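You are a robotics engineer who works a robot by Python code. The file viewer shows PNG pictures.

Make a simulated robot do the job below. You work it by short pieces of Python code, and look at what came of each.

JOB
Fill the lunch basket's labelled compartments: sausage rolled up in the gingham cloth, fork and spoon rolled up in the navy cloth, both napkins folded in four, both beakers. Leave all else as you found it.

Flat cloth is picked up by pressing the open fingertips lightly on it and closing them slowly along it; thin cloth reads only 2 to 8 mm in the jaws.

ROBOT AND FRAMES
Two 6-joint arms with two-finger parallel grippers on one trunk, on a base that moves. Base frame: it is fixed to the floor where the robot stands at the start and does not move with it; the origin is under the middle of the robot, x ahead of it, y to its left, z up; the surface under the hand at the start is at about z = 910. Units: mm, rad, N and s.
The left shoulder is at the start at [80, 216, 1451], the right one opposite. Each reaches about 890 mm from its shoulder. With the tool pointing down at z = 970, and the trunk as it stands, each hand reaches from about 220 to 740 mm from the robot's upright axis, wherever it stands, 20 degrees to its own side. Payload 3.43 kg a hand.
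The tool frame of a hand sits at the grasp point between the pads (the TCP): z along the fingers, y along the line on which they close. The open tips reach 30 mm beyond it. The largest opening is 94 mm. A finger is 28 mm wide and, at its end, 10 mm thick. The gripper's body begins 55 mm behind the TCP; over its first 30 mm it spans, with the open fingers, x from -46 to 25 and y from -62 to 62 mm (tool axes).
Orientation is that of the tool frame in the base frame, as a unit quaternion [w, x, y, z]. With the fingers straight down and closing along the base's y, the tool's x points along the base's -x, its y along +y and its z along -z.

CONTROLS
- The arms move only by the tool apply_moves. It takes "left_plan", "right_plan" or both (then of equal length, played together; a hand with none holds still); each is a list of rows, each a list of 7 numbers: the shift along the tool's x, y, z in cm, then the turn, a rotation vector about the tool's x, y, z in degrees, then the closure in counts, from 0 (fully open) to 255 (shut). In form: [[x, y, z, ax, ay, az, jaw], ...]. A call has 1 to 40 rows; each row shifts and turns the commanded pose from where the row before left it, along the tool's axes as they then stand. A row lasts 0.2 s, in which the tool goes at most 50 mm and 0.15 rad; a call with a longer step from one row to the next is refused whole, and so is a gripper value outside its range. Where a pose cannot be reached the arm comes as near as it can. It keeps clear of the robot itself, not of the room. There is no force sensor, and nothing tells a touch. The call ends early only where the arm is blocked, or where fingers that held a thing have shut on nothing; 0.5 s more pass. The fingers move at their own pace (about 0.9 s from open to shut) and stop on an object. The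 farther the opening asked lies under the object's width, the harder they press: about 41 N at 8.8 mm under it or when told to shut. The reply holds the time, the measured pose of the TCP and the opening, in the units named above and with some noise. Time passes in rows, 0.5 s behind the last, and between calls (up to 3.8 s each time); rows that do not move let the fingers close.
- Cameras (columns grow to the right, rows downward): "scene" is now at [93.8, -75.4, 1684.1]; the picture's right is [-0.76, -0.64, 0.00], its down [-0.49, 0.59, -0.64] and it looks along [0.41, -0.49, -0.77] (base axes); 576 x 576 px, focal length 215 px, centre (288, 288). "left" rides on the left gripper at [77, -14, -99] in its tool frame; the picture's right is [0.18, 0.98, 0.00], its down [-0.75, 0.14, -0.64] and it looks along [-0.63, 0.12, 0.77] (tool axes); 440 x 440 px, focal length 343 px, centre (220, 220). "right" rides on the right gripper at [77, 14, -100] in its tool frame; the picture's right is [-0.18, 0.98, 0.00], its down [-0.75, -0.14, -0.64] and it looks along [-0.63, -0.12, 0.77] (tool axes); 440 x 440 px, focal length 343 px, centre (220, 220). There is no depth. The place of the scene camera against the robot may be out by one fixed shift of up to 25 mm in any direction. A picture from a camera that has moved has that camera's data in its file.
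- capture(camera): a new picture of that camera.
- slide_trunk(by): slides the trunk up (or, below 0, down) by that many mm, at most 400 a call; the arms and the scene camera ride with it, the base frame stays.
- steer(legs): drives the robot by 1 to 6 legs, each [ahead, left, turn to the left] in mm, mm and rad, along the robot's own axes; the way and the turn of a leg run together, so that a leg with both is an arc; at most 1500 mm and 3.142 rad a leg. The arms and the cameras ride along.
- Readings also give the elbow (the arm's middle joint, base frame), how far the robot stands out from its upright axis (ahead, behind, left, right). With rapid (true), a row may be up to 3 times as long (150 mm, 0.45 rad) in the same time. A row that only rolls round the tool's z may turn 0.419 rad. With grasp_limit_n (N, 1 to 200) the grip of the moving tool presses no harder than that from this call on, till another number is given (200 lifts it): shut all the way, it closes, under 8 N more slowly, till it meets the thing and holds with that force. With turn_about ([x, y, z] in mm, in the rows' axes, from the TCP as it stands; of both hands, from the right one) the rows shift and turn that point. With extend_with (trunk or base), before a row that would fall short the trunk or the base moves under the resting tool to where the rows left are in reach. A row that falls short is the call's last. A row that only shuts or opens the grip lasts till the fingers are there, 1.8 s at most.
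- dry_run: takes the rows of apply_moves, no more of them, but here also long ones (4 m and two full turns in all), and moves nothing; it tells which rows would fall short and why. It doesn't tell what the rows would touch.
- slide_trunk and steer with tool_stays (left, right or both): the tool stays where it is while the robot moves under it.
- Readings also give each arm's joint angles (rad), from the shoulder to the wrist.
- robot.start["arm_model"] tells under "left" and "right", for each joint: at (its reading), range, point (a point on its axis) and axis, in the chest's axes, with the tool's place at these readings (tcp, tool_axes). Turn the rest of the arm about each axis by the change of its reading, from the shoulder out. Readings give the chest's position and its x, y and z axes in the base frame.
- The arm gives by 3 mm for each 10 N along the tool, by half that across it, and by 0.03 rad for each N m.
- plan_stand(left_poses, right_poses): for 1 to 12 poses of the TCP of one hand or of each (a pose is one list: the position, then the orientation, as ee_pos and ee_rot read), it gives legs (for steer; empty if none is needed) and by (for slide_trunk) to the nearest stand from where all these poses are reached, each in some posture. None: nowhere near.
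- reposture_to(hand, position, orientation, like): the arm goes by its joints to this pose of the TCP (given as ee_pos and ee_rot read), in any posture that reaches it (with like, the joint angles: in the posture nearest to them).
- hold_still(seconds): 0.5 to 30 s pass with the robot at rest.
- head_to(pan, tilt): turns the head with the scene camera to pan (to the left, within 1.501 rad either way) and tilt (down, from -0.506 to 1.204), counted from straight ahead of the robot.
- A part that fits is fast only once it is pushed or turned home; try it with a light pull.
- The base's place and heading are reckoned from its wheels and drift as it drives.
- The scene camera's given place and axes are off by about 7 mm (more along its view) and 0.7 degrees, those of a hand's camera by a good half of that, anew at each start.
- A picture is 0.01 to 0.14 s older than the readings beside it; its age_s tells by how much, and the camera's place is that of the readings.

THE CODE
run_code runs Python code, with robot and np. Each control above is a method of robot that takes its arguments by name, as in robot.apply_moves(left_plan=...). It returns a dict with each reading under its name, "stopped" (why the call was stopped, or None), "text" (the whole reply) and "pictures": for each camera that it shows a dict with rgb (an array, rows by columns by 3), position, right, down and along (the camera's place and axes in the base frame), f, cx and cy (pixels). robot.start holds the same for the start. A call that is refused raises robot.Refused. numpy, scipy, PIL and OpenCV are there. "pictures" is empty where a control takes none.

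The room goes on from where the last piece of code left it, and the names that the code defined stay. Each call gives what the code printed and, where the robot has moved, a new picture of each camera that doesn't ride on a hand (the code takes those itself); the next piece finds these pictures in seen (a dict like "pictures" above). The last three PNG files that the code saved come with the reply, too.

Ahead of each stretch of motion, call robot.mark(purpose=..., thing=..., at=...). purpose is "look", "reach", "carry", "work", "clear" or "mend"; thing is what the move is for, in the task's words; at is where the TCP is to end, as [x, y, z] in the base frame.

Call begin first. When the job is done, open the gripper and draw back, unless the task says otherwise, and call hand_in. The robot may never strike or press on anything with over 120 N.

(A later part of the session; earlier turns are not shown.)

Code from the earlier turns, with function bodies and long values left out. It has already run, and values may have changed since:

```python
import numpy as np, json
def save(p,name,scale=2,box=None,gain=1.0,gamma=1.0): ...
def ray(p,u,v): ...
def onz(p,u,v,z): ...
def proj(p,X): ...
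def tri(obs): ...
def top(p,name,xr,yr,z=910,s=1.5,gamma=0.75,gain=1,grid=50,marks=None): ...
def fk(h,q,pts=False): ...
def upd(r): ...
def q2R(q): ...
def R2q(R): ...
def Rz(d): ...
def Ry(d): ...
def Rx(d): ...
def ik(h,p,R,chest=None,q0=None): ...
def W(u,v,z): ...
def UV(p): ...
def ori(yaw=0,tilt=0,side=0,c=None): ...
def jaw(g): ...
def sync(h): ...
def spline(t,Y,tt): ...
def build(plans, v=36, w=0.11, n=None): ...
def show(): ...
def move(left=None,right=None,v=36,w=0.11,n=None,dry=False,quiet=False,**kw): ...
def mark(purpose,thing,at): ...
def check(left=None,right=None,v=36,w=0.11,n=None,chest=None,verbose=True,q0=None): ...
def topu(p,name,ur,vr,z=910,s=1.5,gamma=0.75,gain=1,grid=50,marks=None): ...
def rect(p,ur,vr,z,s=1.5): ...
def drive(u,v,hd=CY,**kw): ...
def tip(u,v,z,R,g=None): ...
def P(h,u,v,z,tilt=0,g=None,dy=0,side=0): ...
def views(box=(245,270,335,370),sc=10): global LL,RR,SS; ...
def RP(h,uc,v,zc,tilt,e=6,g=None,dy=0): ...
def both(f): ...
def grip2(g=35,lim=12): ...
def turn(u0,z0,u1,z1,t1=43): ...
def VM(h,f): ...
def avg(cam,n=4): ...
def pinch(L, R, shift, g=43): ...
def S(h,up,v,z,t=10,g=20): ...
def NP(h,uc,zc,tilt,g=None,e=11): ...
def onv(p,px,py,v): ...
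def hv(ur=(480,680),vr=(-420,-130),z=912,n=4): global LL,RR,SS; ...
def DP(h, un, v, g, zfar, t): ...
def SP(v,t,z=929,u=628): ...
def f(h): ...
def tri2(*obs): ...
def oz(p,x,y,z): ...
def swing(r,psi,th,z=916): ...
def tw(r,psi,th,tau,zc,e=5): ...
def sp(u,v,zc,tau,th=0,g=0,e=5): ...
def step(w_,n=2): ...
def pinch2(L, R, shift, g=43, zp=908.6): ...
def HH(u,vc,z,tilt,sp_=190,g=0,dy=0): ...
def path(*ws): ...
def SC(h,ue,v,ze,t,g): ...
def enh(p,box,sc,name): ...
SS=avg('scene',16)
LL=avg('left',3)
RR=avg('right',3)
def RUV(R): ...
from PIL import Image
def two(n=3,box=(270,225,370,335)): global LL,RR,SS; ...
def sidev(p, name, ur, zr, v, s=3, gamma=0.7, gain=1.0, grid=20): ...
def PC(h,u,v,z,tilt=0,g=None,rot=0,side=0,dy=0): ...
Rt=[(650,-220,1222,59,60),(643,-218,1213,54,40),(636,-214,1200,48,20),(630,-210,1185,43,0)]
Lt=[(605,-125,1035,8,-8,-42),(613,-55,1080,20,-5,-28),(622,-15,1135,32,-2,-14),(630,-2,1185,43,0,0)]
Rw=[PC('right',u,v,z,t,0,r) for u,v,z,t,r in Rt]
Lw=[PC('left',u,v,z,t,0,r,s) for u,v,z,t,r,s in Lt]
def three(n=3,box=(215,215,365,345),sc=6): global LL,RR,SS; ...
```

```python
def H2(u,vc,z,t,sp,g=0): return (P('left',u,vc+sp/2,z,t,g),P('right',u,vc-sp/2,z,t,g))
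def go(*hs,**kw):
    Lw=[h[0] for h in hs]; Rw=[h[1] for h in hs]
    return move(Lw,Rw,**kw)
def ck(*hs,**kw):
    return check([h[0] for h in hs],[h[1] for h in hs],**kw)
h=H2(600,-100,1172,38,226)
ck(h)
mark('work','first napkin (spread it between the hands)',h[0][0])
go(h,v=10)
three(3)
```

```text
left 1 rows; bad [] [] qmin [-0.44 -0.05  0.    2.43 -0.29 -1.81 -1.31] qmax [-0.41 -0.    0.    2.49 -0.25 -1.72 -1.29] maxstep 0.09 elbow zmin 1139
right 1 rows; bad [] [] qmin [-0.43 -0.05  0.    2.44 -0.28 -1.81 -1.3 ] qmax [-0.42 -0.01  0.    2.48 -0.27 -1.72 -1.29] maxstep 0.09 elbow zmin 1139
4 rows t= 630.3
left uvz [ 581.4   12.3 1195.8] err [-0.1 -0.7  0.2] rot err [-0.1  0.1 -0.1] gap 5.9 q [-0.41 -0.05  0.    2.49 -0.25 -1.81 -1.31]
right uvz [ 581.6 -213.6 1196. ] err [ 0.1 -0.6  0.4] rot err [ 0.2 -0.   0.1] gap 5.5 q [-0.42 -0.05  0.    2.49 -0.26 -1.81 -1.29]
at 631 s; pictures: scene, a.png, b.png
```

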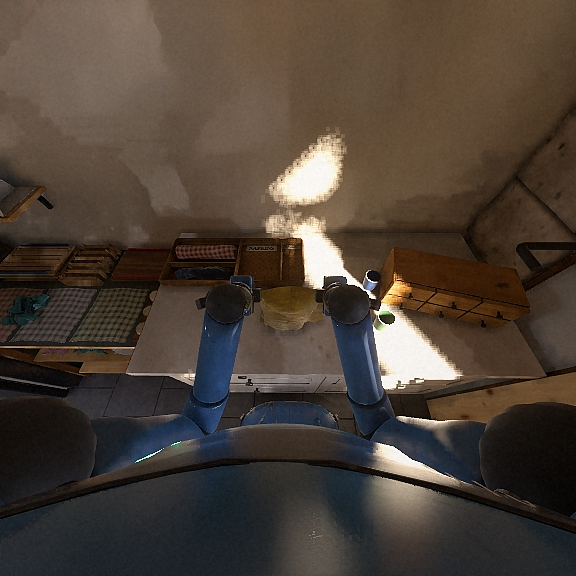

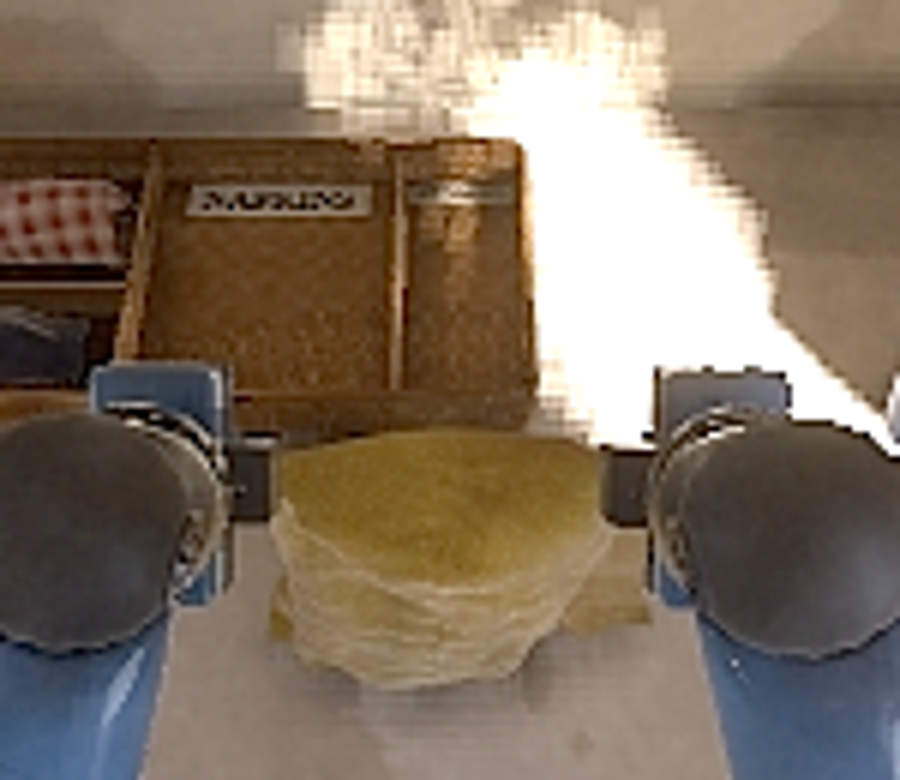

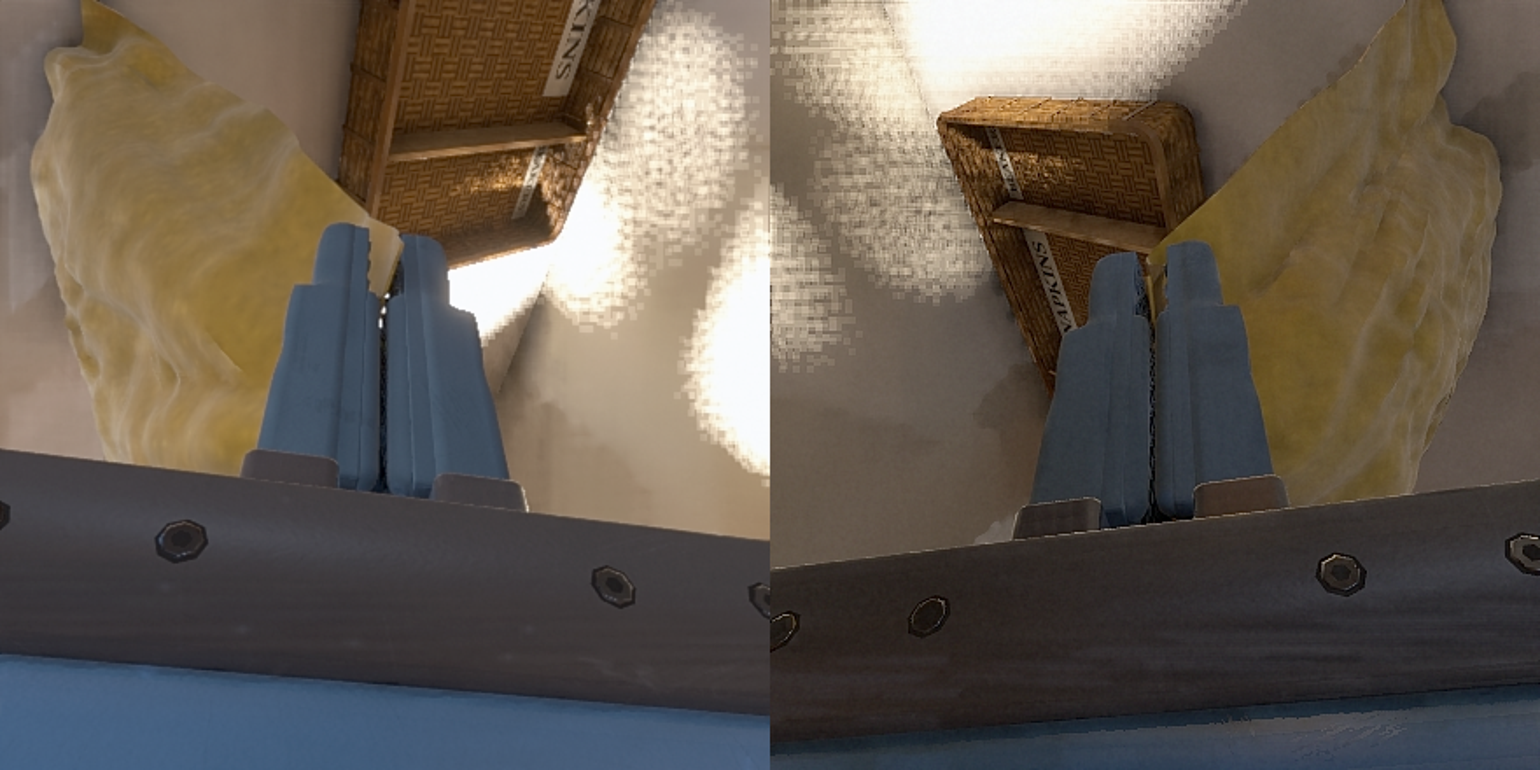

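```python
h=H2(595,-100,1176,38,240)
go(h,v=5)
three(4)
print(oz(SS,215+270/6,215+638/6,925),oz(SS,215+650/6,215+622/6,925))
```

```text
2 rows t= 635.3
left uvz [ 575.9   19.1 1199.5] err [-0.6 -0.9 -0.1] rot err [-0.1  0.1 -0.3] gap 5.9 q [-0.39 -0.06  0.    2.52 -0.24 -1.82 -1.32]
right uvz [ 576.9 -220.6 1199.7] err [ 0.4 -0.6  0.1] rot err [ 0.2  0.1 -0. ] gap 5.5 q [-0.41 -0.06  0.    2.51 -0.25 -1.83 -1.31]
[615.9   9.9 925. ] [ 628.  -245.5  925. ]
at 636 s; pictures: scene, a.png, b.png
```

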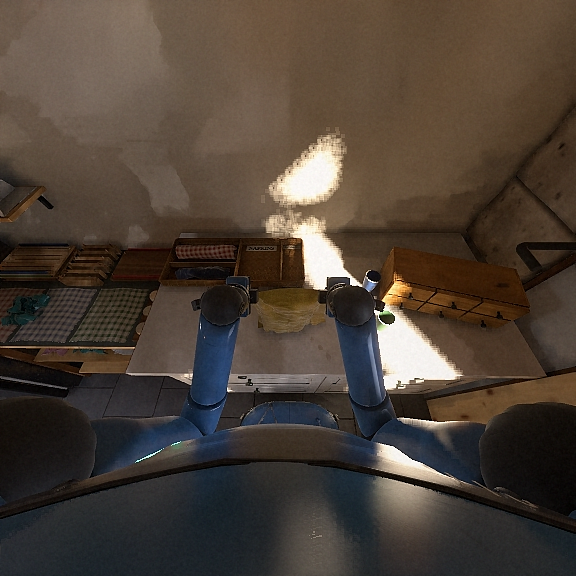

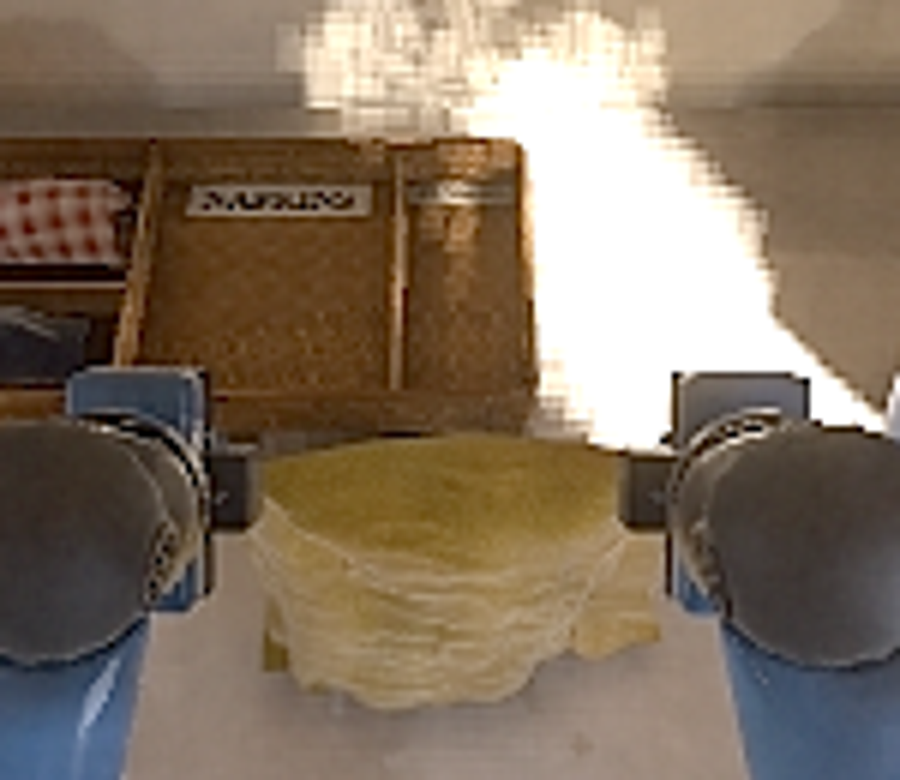

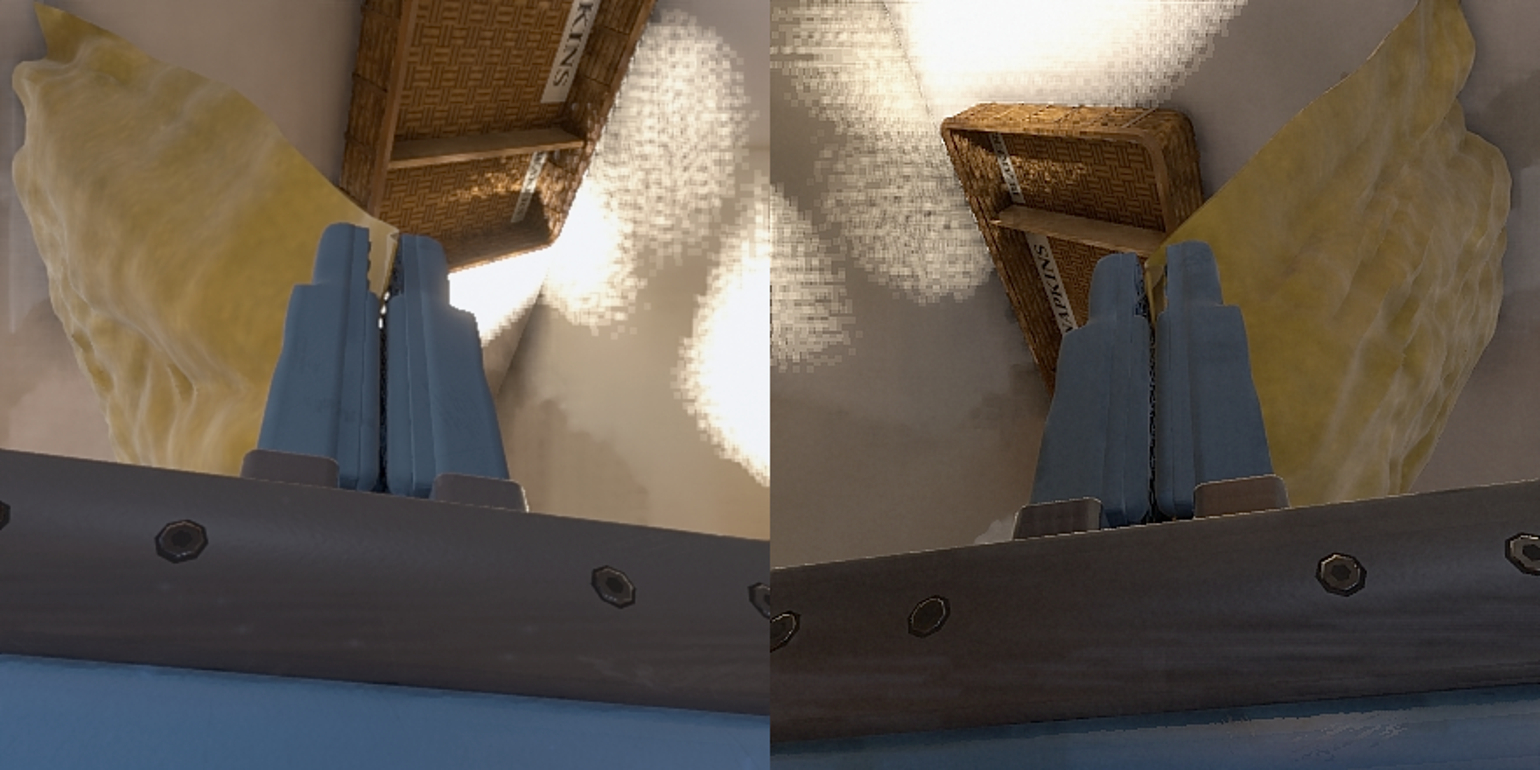

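```python
h=H2(592,-100,1182,39,253)
ck(h)
go(h,v=5)
three(4)
print(tri2((LL,38/1.75,3/1.75),(SS,215+262/6,215+670/6)))
```

```text
left 1 rows; bad [] [] qmin [-0.39 -0.07  0.    2.52 -0.24 -1.82 -1.34] qmax [-0.37 -0.06  0.    2.54 -0.24 -1.82 -1.32] maxstep 0.03 elbow zmin 1139
right 1 rows; bad [] [] qmin [-0.41 -0.07  0.    2.51 -0.26 -1.83 -1.32] qmax [-0.4  -0.06  0.    2.54 -0.25 -1.82 -1.31] maxstep 0.03 elbow zmin 1139
2 rows t= 640.5
left uvz [ 573.2   25.7 1205.5] err [ 0.1 -0.8  0.2] rot err [-0.1  0.3 -0.2] gap 5.9 q [-0.37 -0.07  0.    2.54 -0.23 -1.83 -1.34]
right uvz [ 573.1 -226.5 1205.5] err [-0.  -0.   0.2] rot err [ 0.3 -0.3 -0.3] gap 5.5 q [-0.4  -0.07  0.    2.54 -0.26 -1.82 -1.31]
(array([600.8,  19.4, 895.9]), array([4.2, 4.2]))
at 641 s; pictures: scene, a.png, b.png
```

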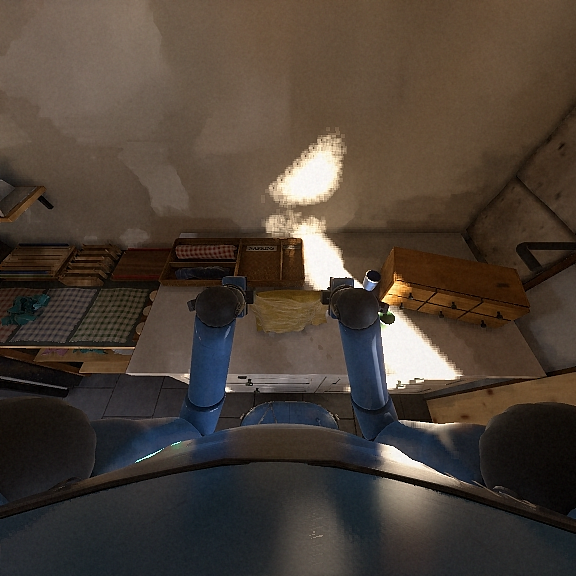

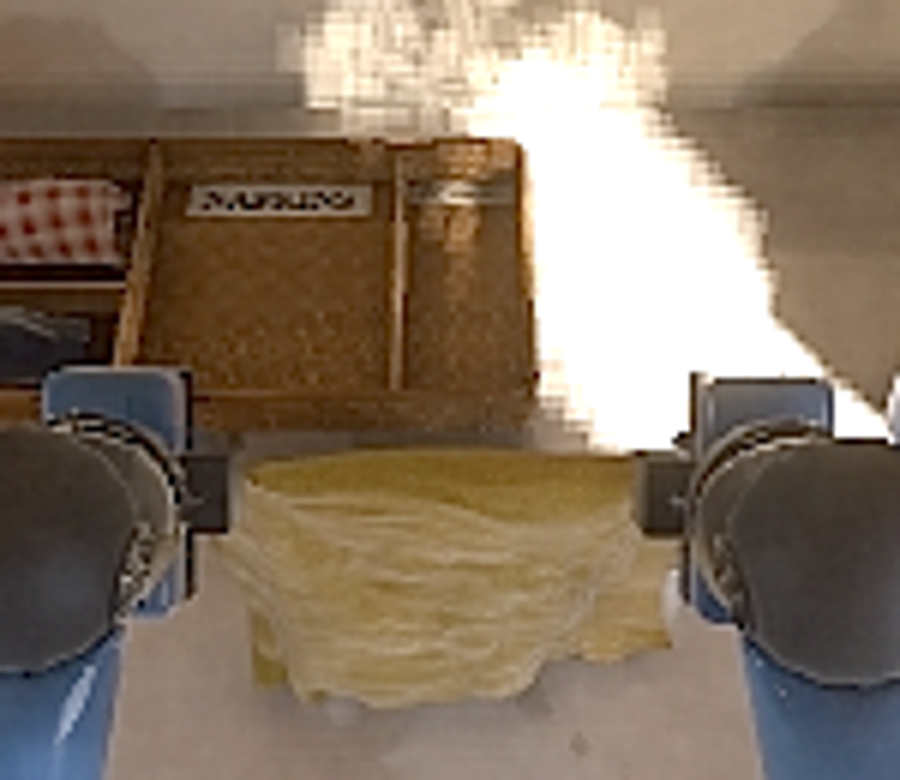

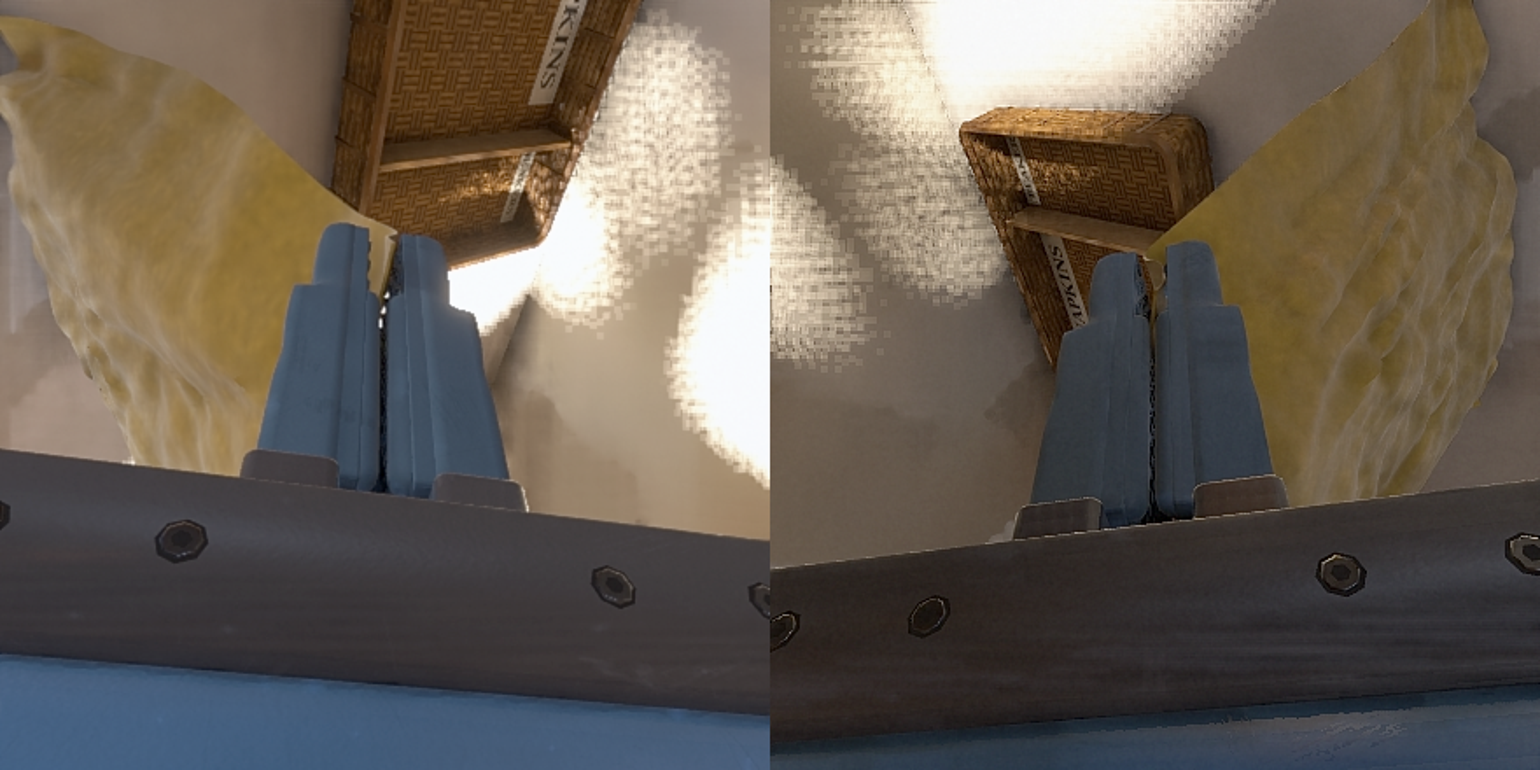

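```python
hs=[H2(612,-100,1172,38,251),H2(690,-100,1108,30,251),H2(758,-100,1050,24,251)]
ck(*hs)
mark('work','first napkin (lay its lower half for the first fold)',hs[-1][0][0])
go(*hs,v=16)
three(4)
topu(SS,'c.png',(500,800),(-300,100),913,2.5)
```

```text
left 7 rows; bad [] [] qmin [-0.37 -0.07  0.    1.69 -0.24 -1.82 -1.39] qmax [-0.2   0.3   0.    2.54 -0.08 -1.58 -1.34] maxstep 0.15 elbow zmin 1139
right 7 rows; bad [] [] qmin [-0.4  -0.07  0.    1.69 -0.25 -1.82 -1.38] qmax [-0.21  0.3   0.    2.54 -0.08 -1.58 -1.32] maxstep 0.15 elbow zmin 1139
15 rows t= 644.7
left uvz [ 746.    24.9 1077.2] err [ 0.2 -0.6 -0.2] rot err [ 0.  -0.2 -0. ] gap 5.9 q [-0.2   0.3   0.    1.7  -0.08 -1.58 -1.39]
right uvz [ 746.7 -225.9 1078.2] err [ 0.9 -0.4  0.8] rot err [ 0.2 -0.2 -0.3] gap 5.5 q [-0.21  0.3   0.    1.7  -0.08 -1.58 -1.38]
at 645 s; pictures: scene, a.png, b.png, c.png
```

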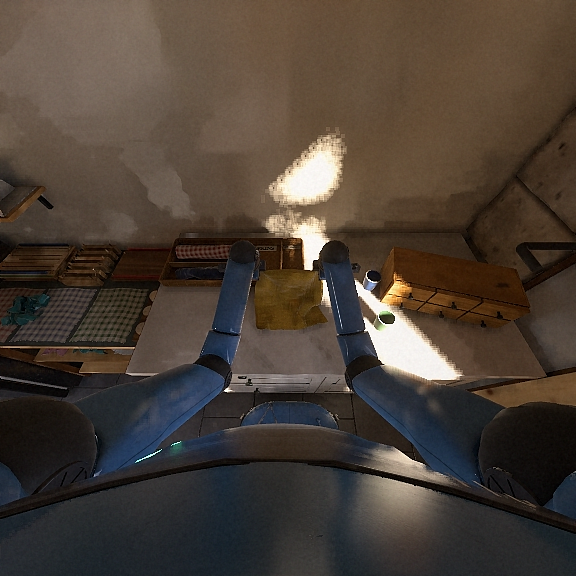

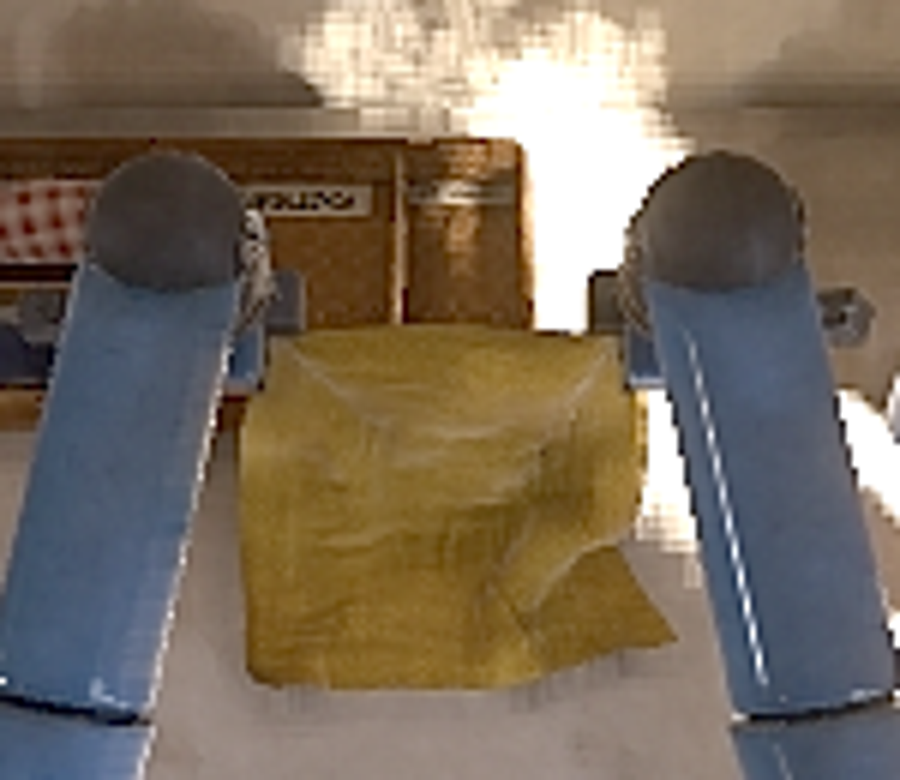

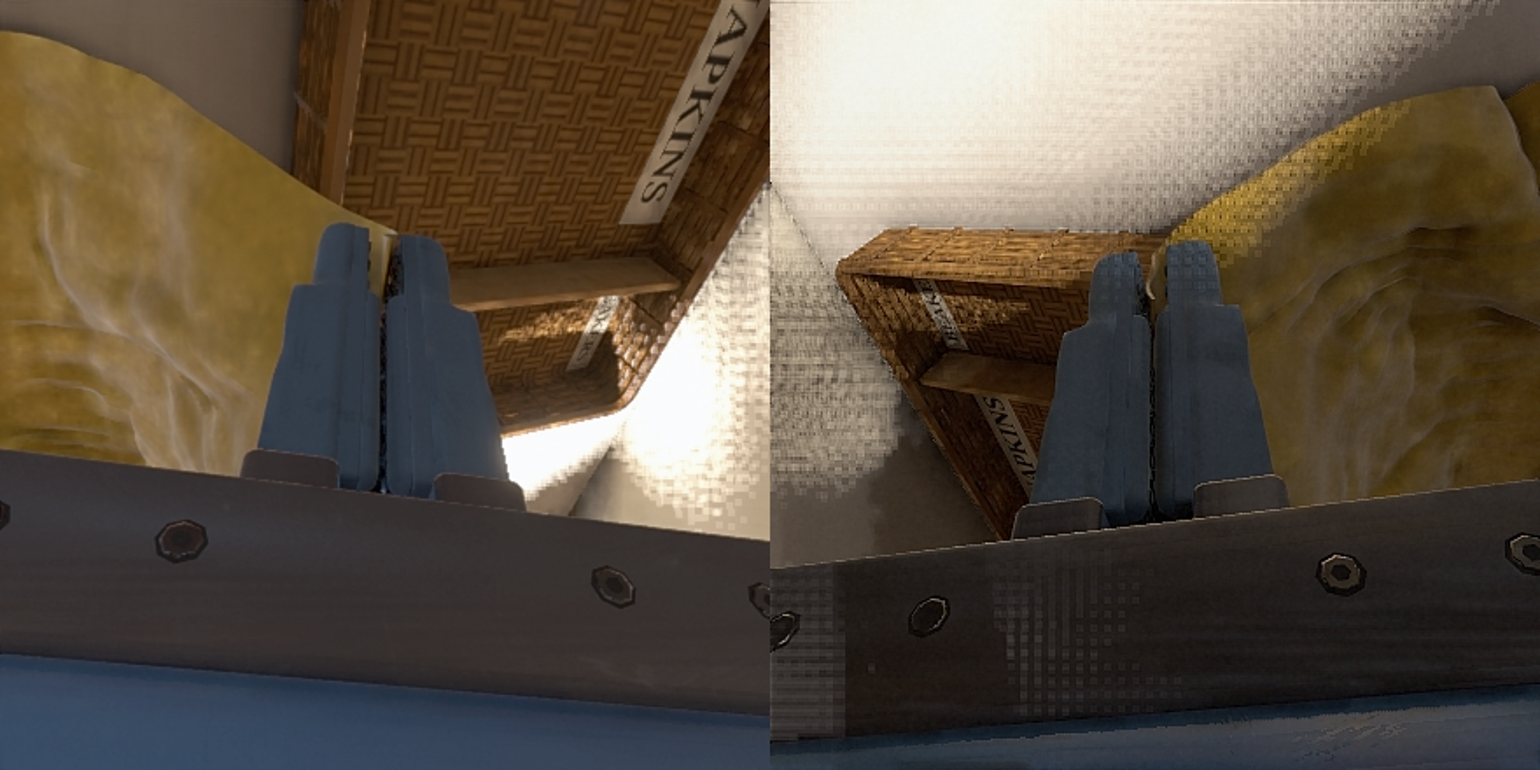

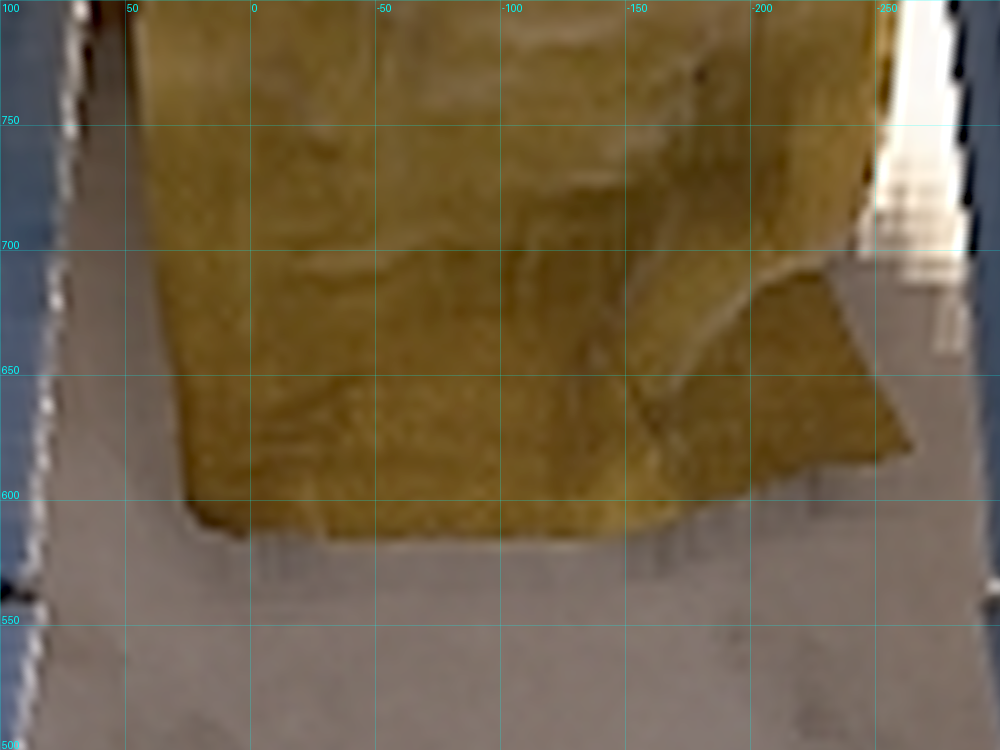

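```python
hs=[H2(803,-100,1058,26,251)]
ck(*hs)
mark('work','first napkin (draw the pleat out)',hs[-1][0][0])
go(*hs,v=14)
three(4)
topu(SS,'c.png',(500,800),(-300,100),913,2.5)
```

```text
left 2 rows; bad [] [] qmin [-0.2   0.3   0.    1.56 -0.08 -1.58 -1.4 ] qmax [-0.18  0.4   0.    1.7  -0.08 -1.51 -1.39] maxstep 0.07 elbow zmin 1168
right 2 rows; bad [] [] qmin [-0.21  0.3   0.    1.55 -0.08 -1.58 -1.39] qmax [-0.19  0.4   0.    1.69 -0.08 -1.51 -1.38] maxstep 0.07 elbow zmin 1168
4 rows t= 646.8
left uvz [ 789.7   24.9 1085. ] err [-0.1 -0.6  0. ] rot err [ 0.1  0.2 -0. ] gap 5.9 q [-0.18  0.4   0.    1.55 -0.08 -1.52 -1.4 ]
right uvz [ 790.2 -226.  1085.3] err [ 0.4 -0.5  0.3] rot err [ 0.1 -0.1 -0.3] gap 5.5 q [-0.19  0.4   0.    1.55 -0.09 -1.51 -1.39]
at 647 s; pictures: scene, a.png, b.png, c.png
```

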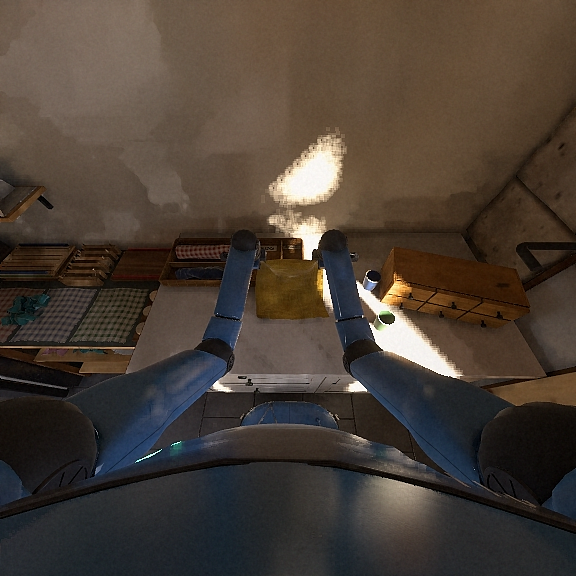

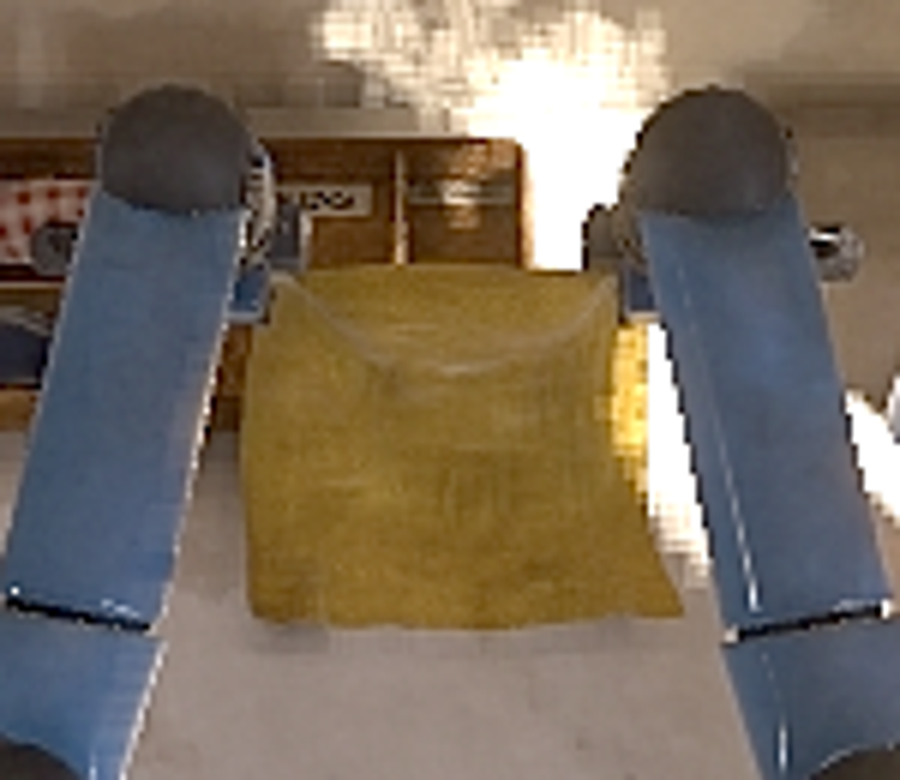

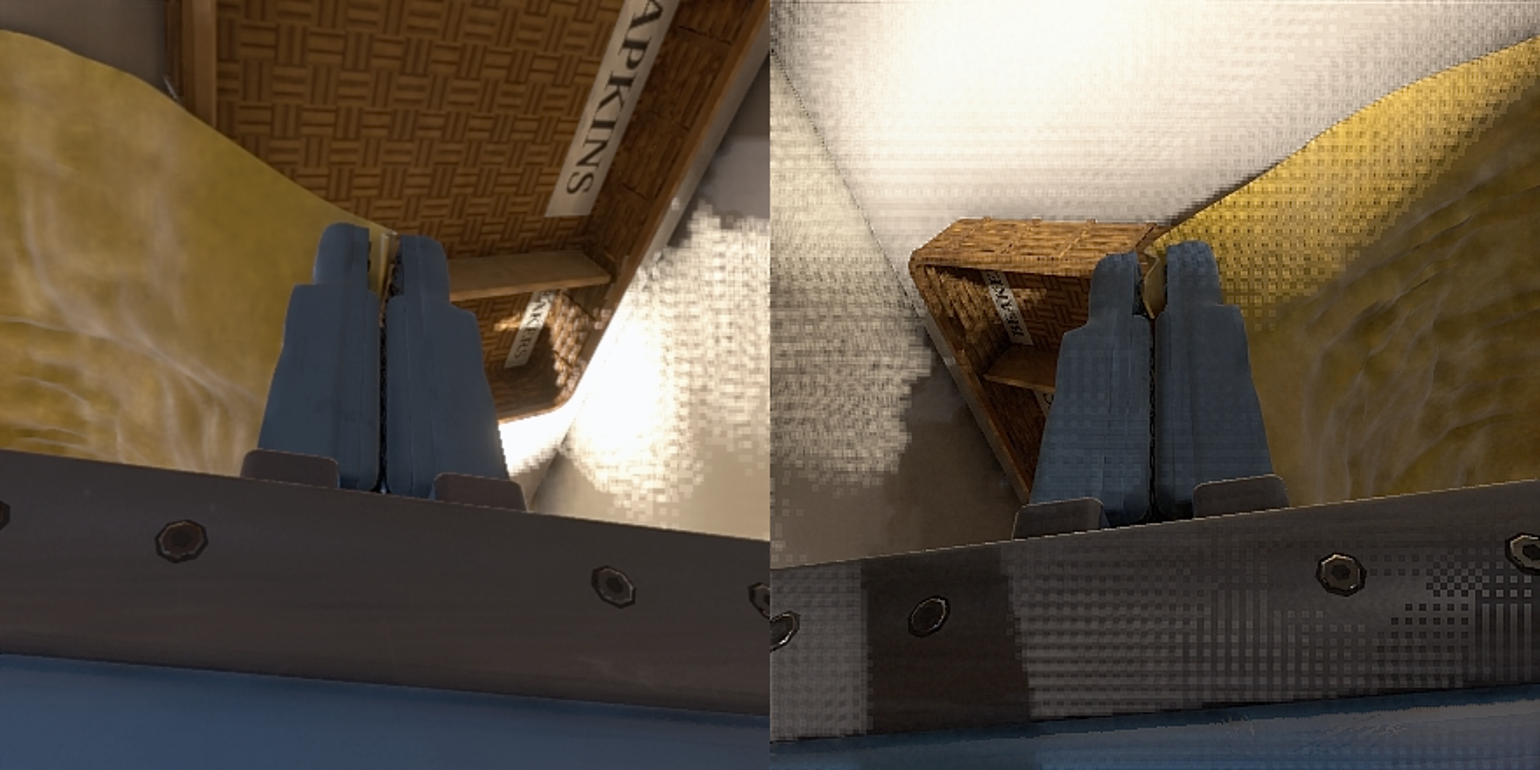

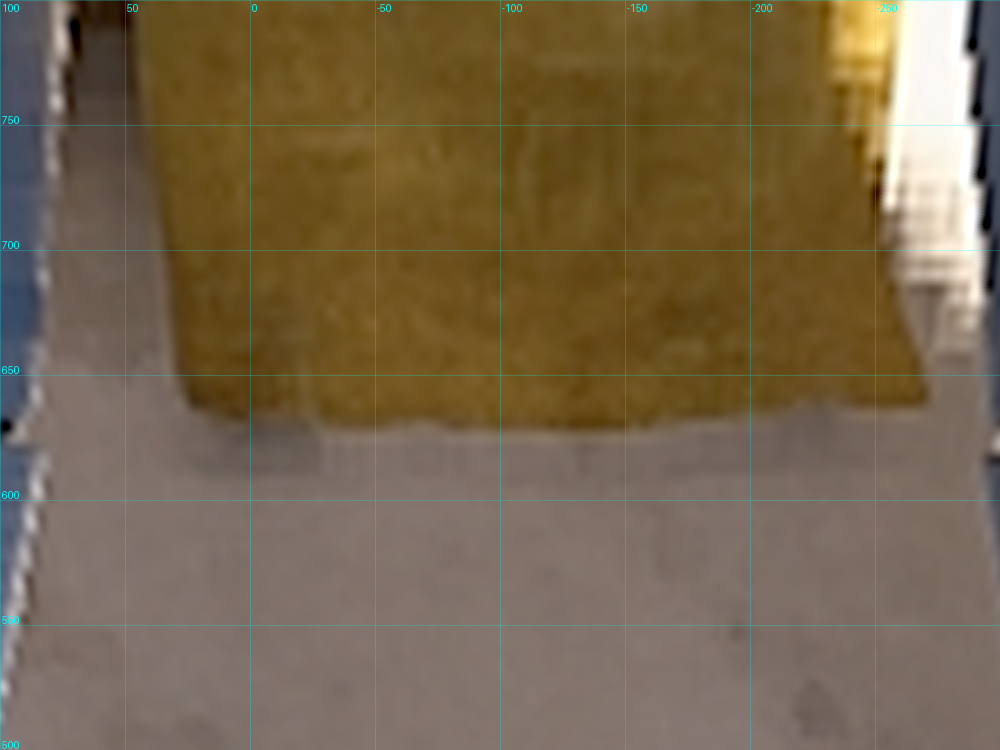

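```python
hs=[H2(768,-102,1054,26,251),H2(708,-105,996,36,251),H2(650,-107,936,48,251)]
ck(*hs)
mark('work','first napkin (first fold)',hs[-1][0][0])
go(*hs,v=16)
three(4)
topu(SS,'c.png',(550,820),(-320,100),916,2.5)
```

```text
left 7 rows; bad [] [] qmin [-0.36 -0.23  0.    1.55 -0.38 -1.55 -1.4 ] qmax [-0.18  0.4   0.    1.82 -0.08 -0.77 -1.04] maxstep 0.18 elbow zmin 1139
right 7 rows; bad [] [] qmin [-0.33 -0.24  0.    1.55 -0.36 -1.55 -1.39] qmax [-0.19  0.4   0.    1.83 -0.08 -0.76 -1.08] maxstep 0.18 elbow zmin 1139
15 rows t= 651.5
left uvz [628.3  17.9 957.1] err [ 0.6 -0.6  1. ] rot err [-0.   0.1 -0.5] gap 5.9 q [-0.36 -0.23  0.    1.77 -0.37 -0.77 -1.06]
right uvz [ 628.4 -231.9  956.7] err [0.7 0.6 0.6] rot err [ 0.3 -0.   0.2] gap 5.5 q [-0.33 -0.24  0.    1.78 -0.35 -0.75 -1.09]
at 652 s; pictures: scene, a.png, b.png, c.png
```

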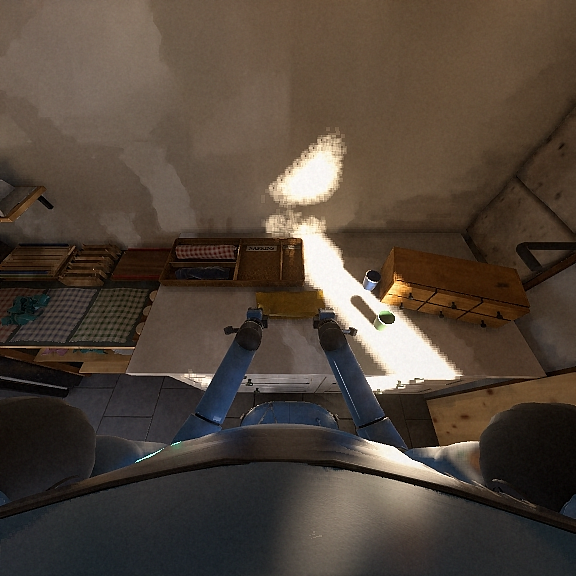

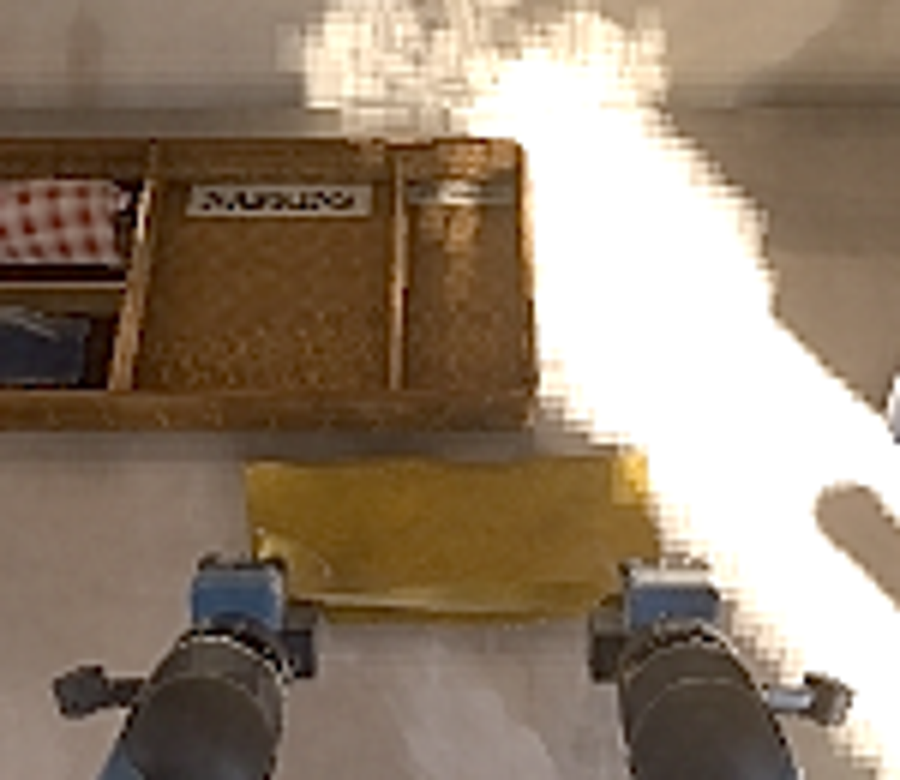

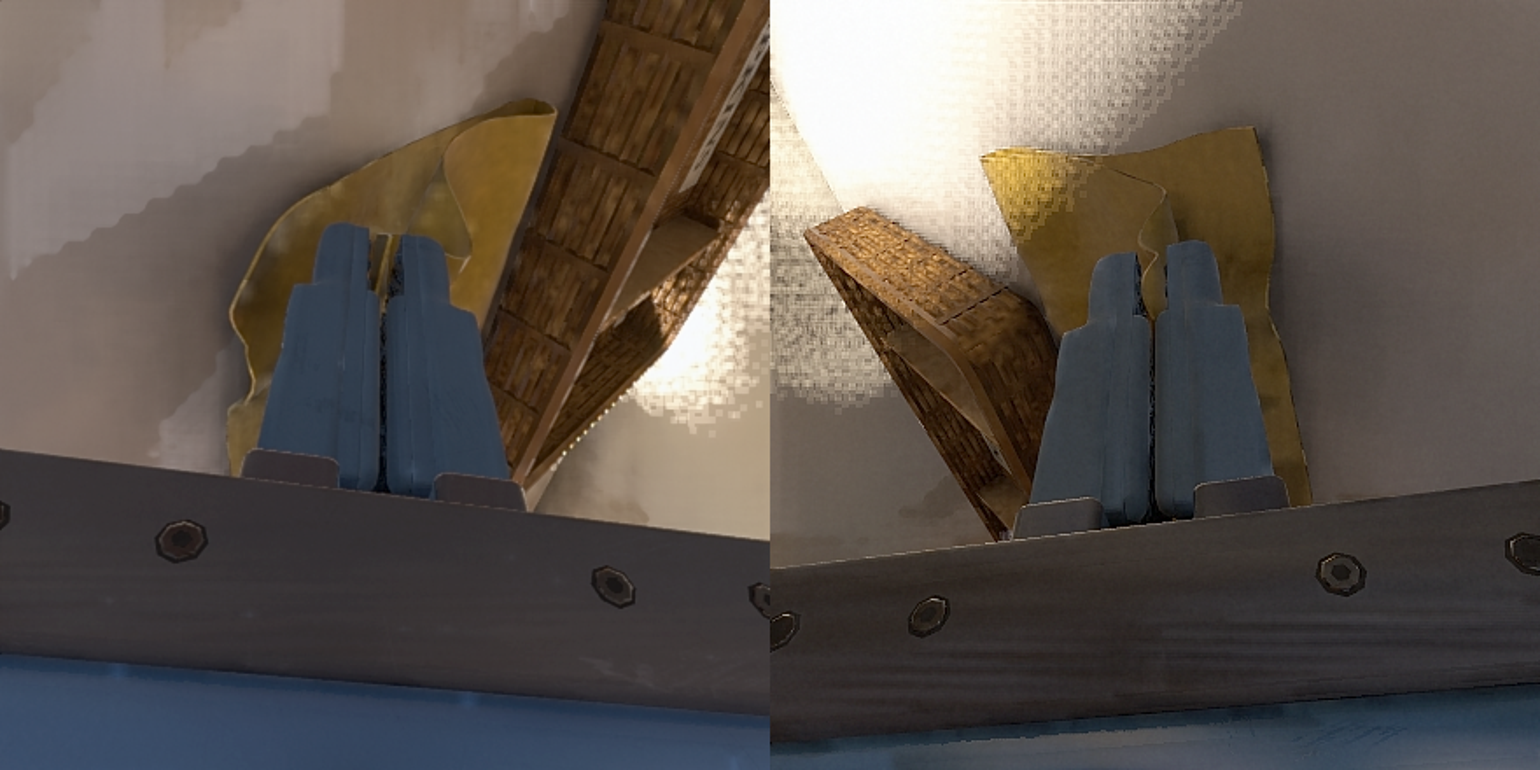

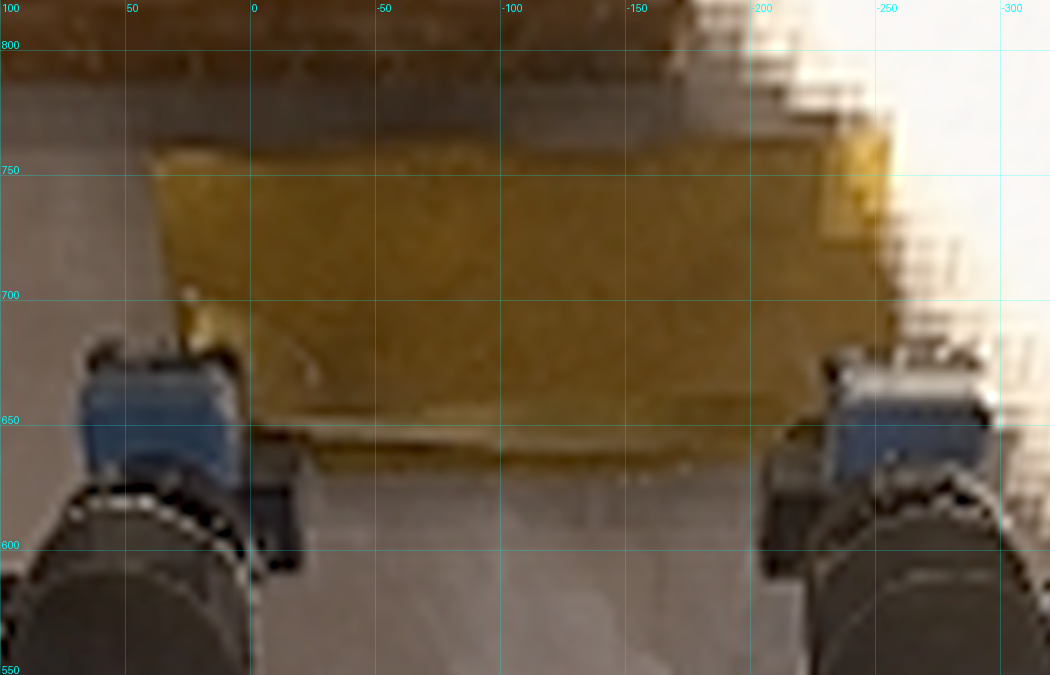

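```python
hs=[H2(642,-107,928,50,251),H2(640,-107,929,50,253,22),H2(622,-107,934,50,258,24),H2(590,-107,975,42,270,30)]
ck(*hs)
mark('clear','first napkin (first fold)',hs[-1][0][0])
go(*hs,v=20,n=[1,3,2,2])
three(4)
topu(SS,'c.png',(550,820),(-320,100),916,2.5)
```

```text
left 5 rows; bad [] [] qmin [-0.39 -0.36  0.    1.74 -0.46 -1.01 -1.12] qmax [-0.36 -0.23  0.    2.05 -0.3  -0.7  -0.95] maxstep 0.16 elbow zmin 1142
right 5 rows; bad [] [] qmin [-0.36 -0.37  0.    1.75 -0.44 -1.   -1.15] qmax [-0.33 -0.24  0.    2.05 -0.28 -0.69 -0.99] maxstep 0.16 elbow zmin 1142
9 rows t= 655.2
left uvz [570.5  28.  997.4] err [ 0.5 -0.   0.1] rot err [ 0.2 -0.1 -0.3] gap 30.7 q [-0.38 -0.36  0.    2.05 -0.3  -1.01 -1.12]
right uvz [ 570.7 -241.6  997.9] err [0.8 0.4 0.6] rot err [-0.  -0.2 -0.2] gap 30.7 q [-0.35 -0.37  0.    2.05 -0.28 -1.   -1.14]
at 655 s; pictures: scene, a.png, b.png, c.png
```

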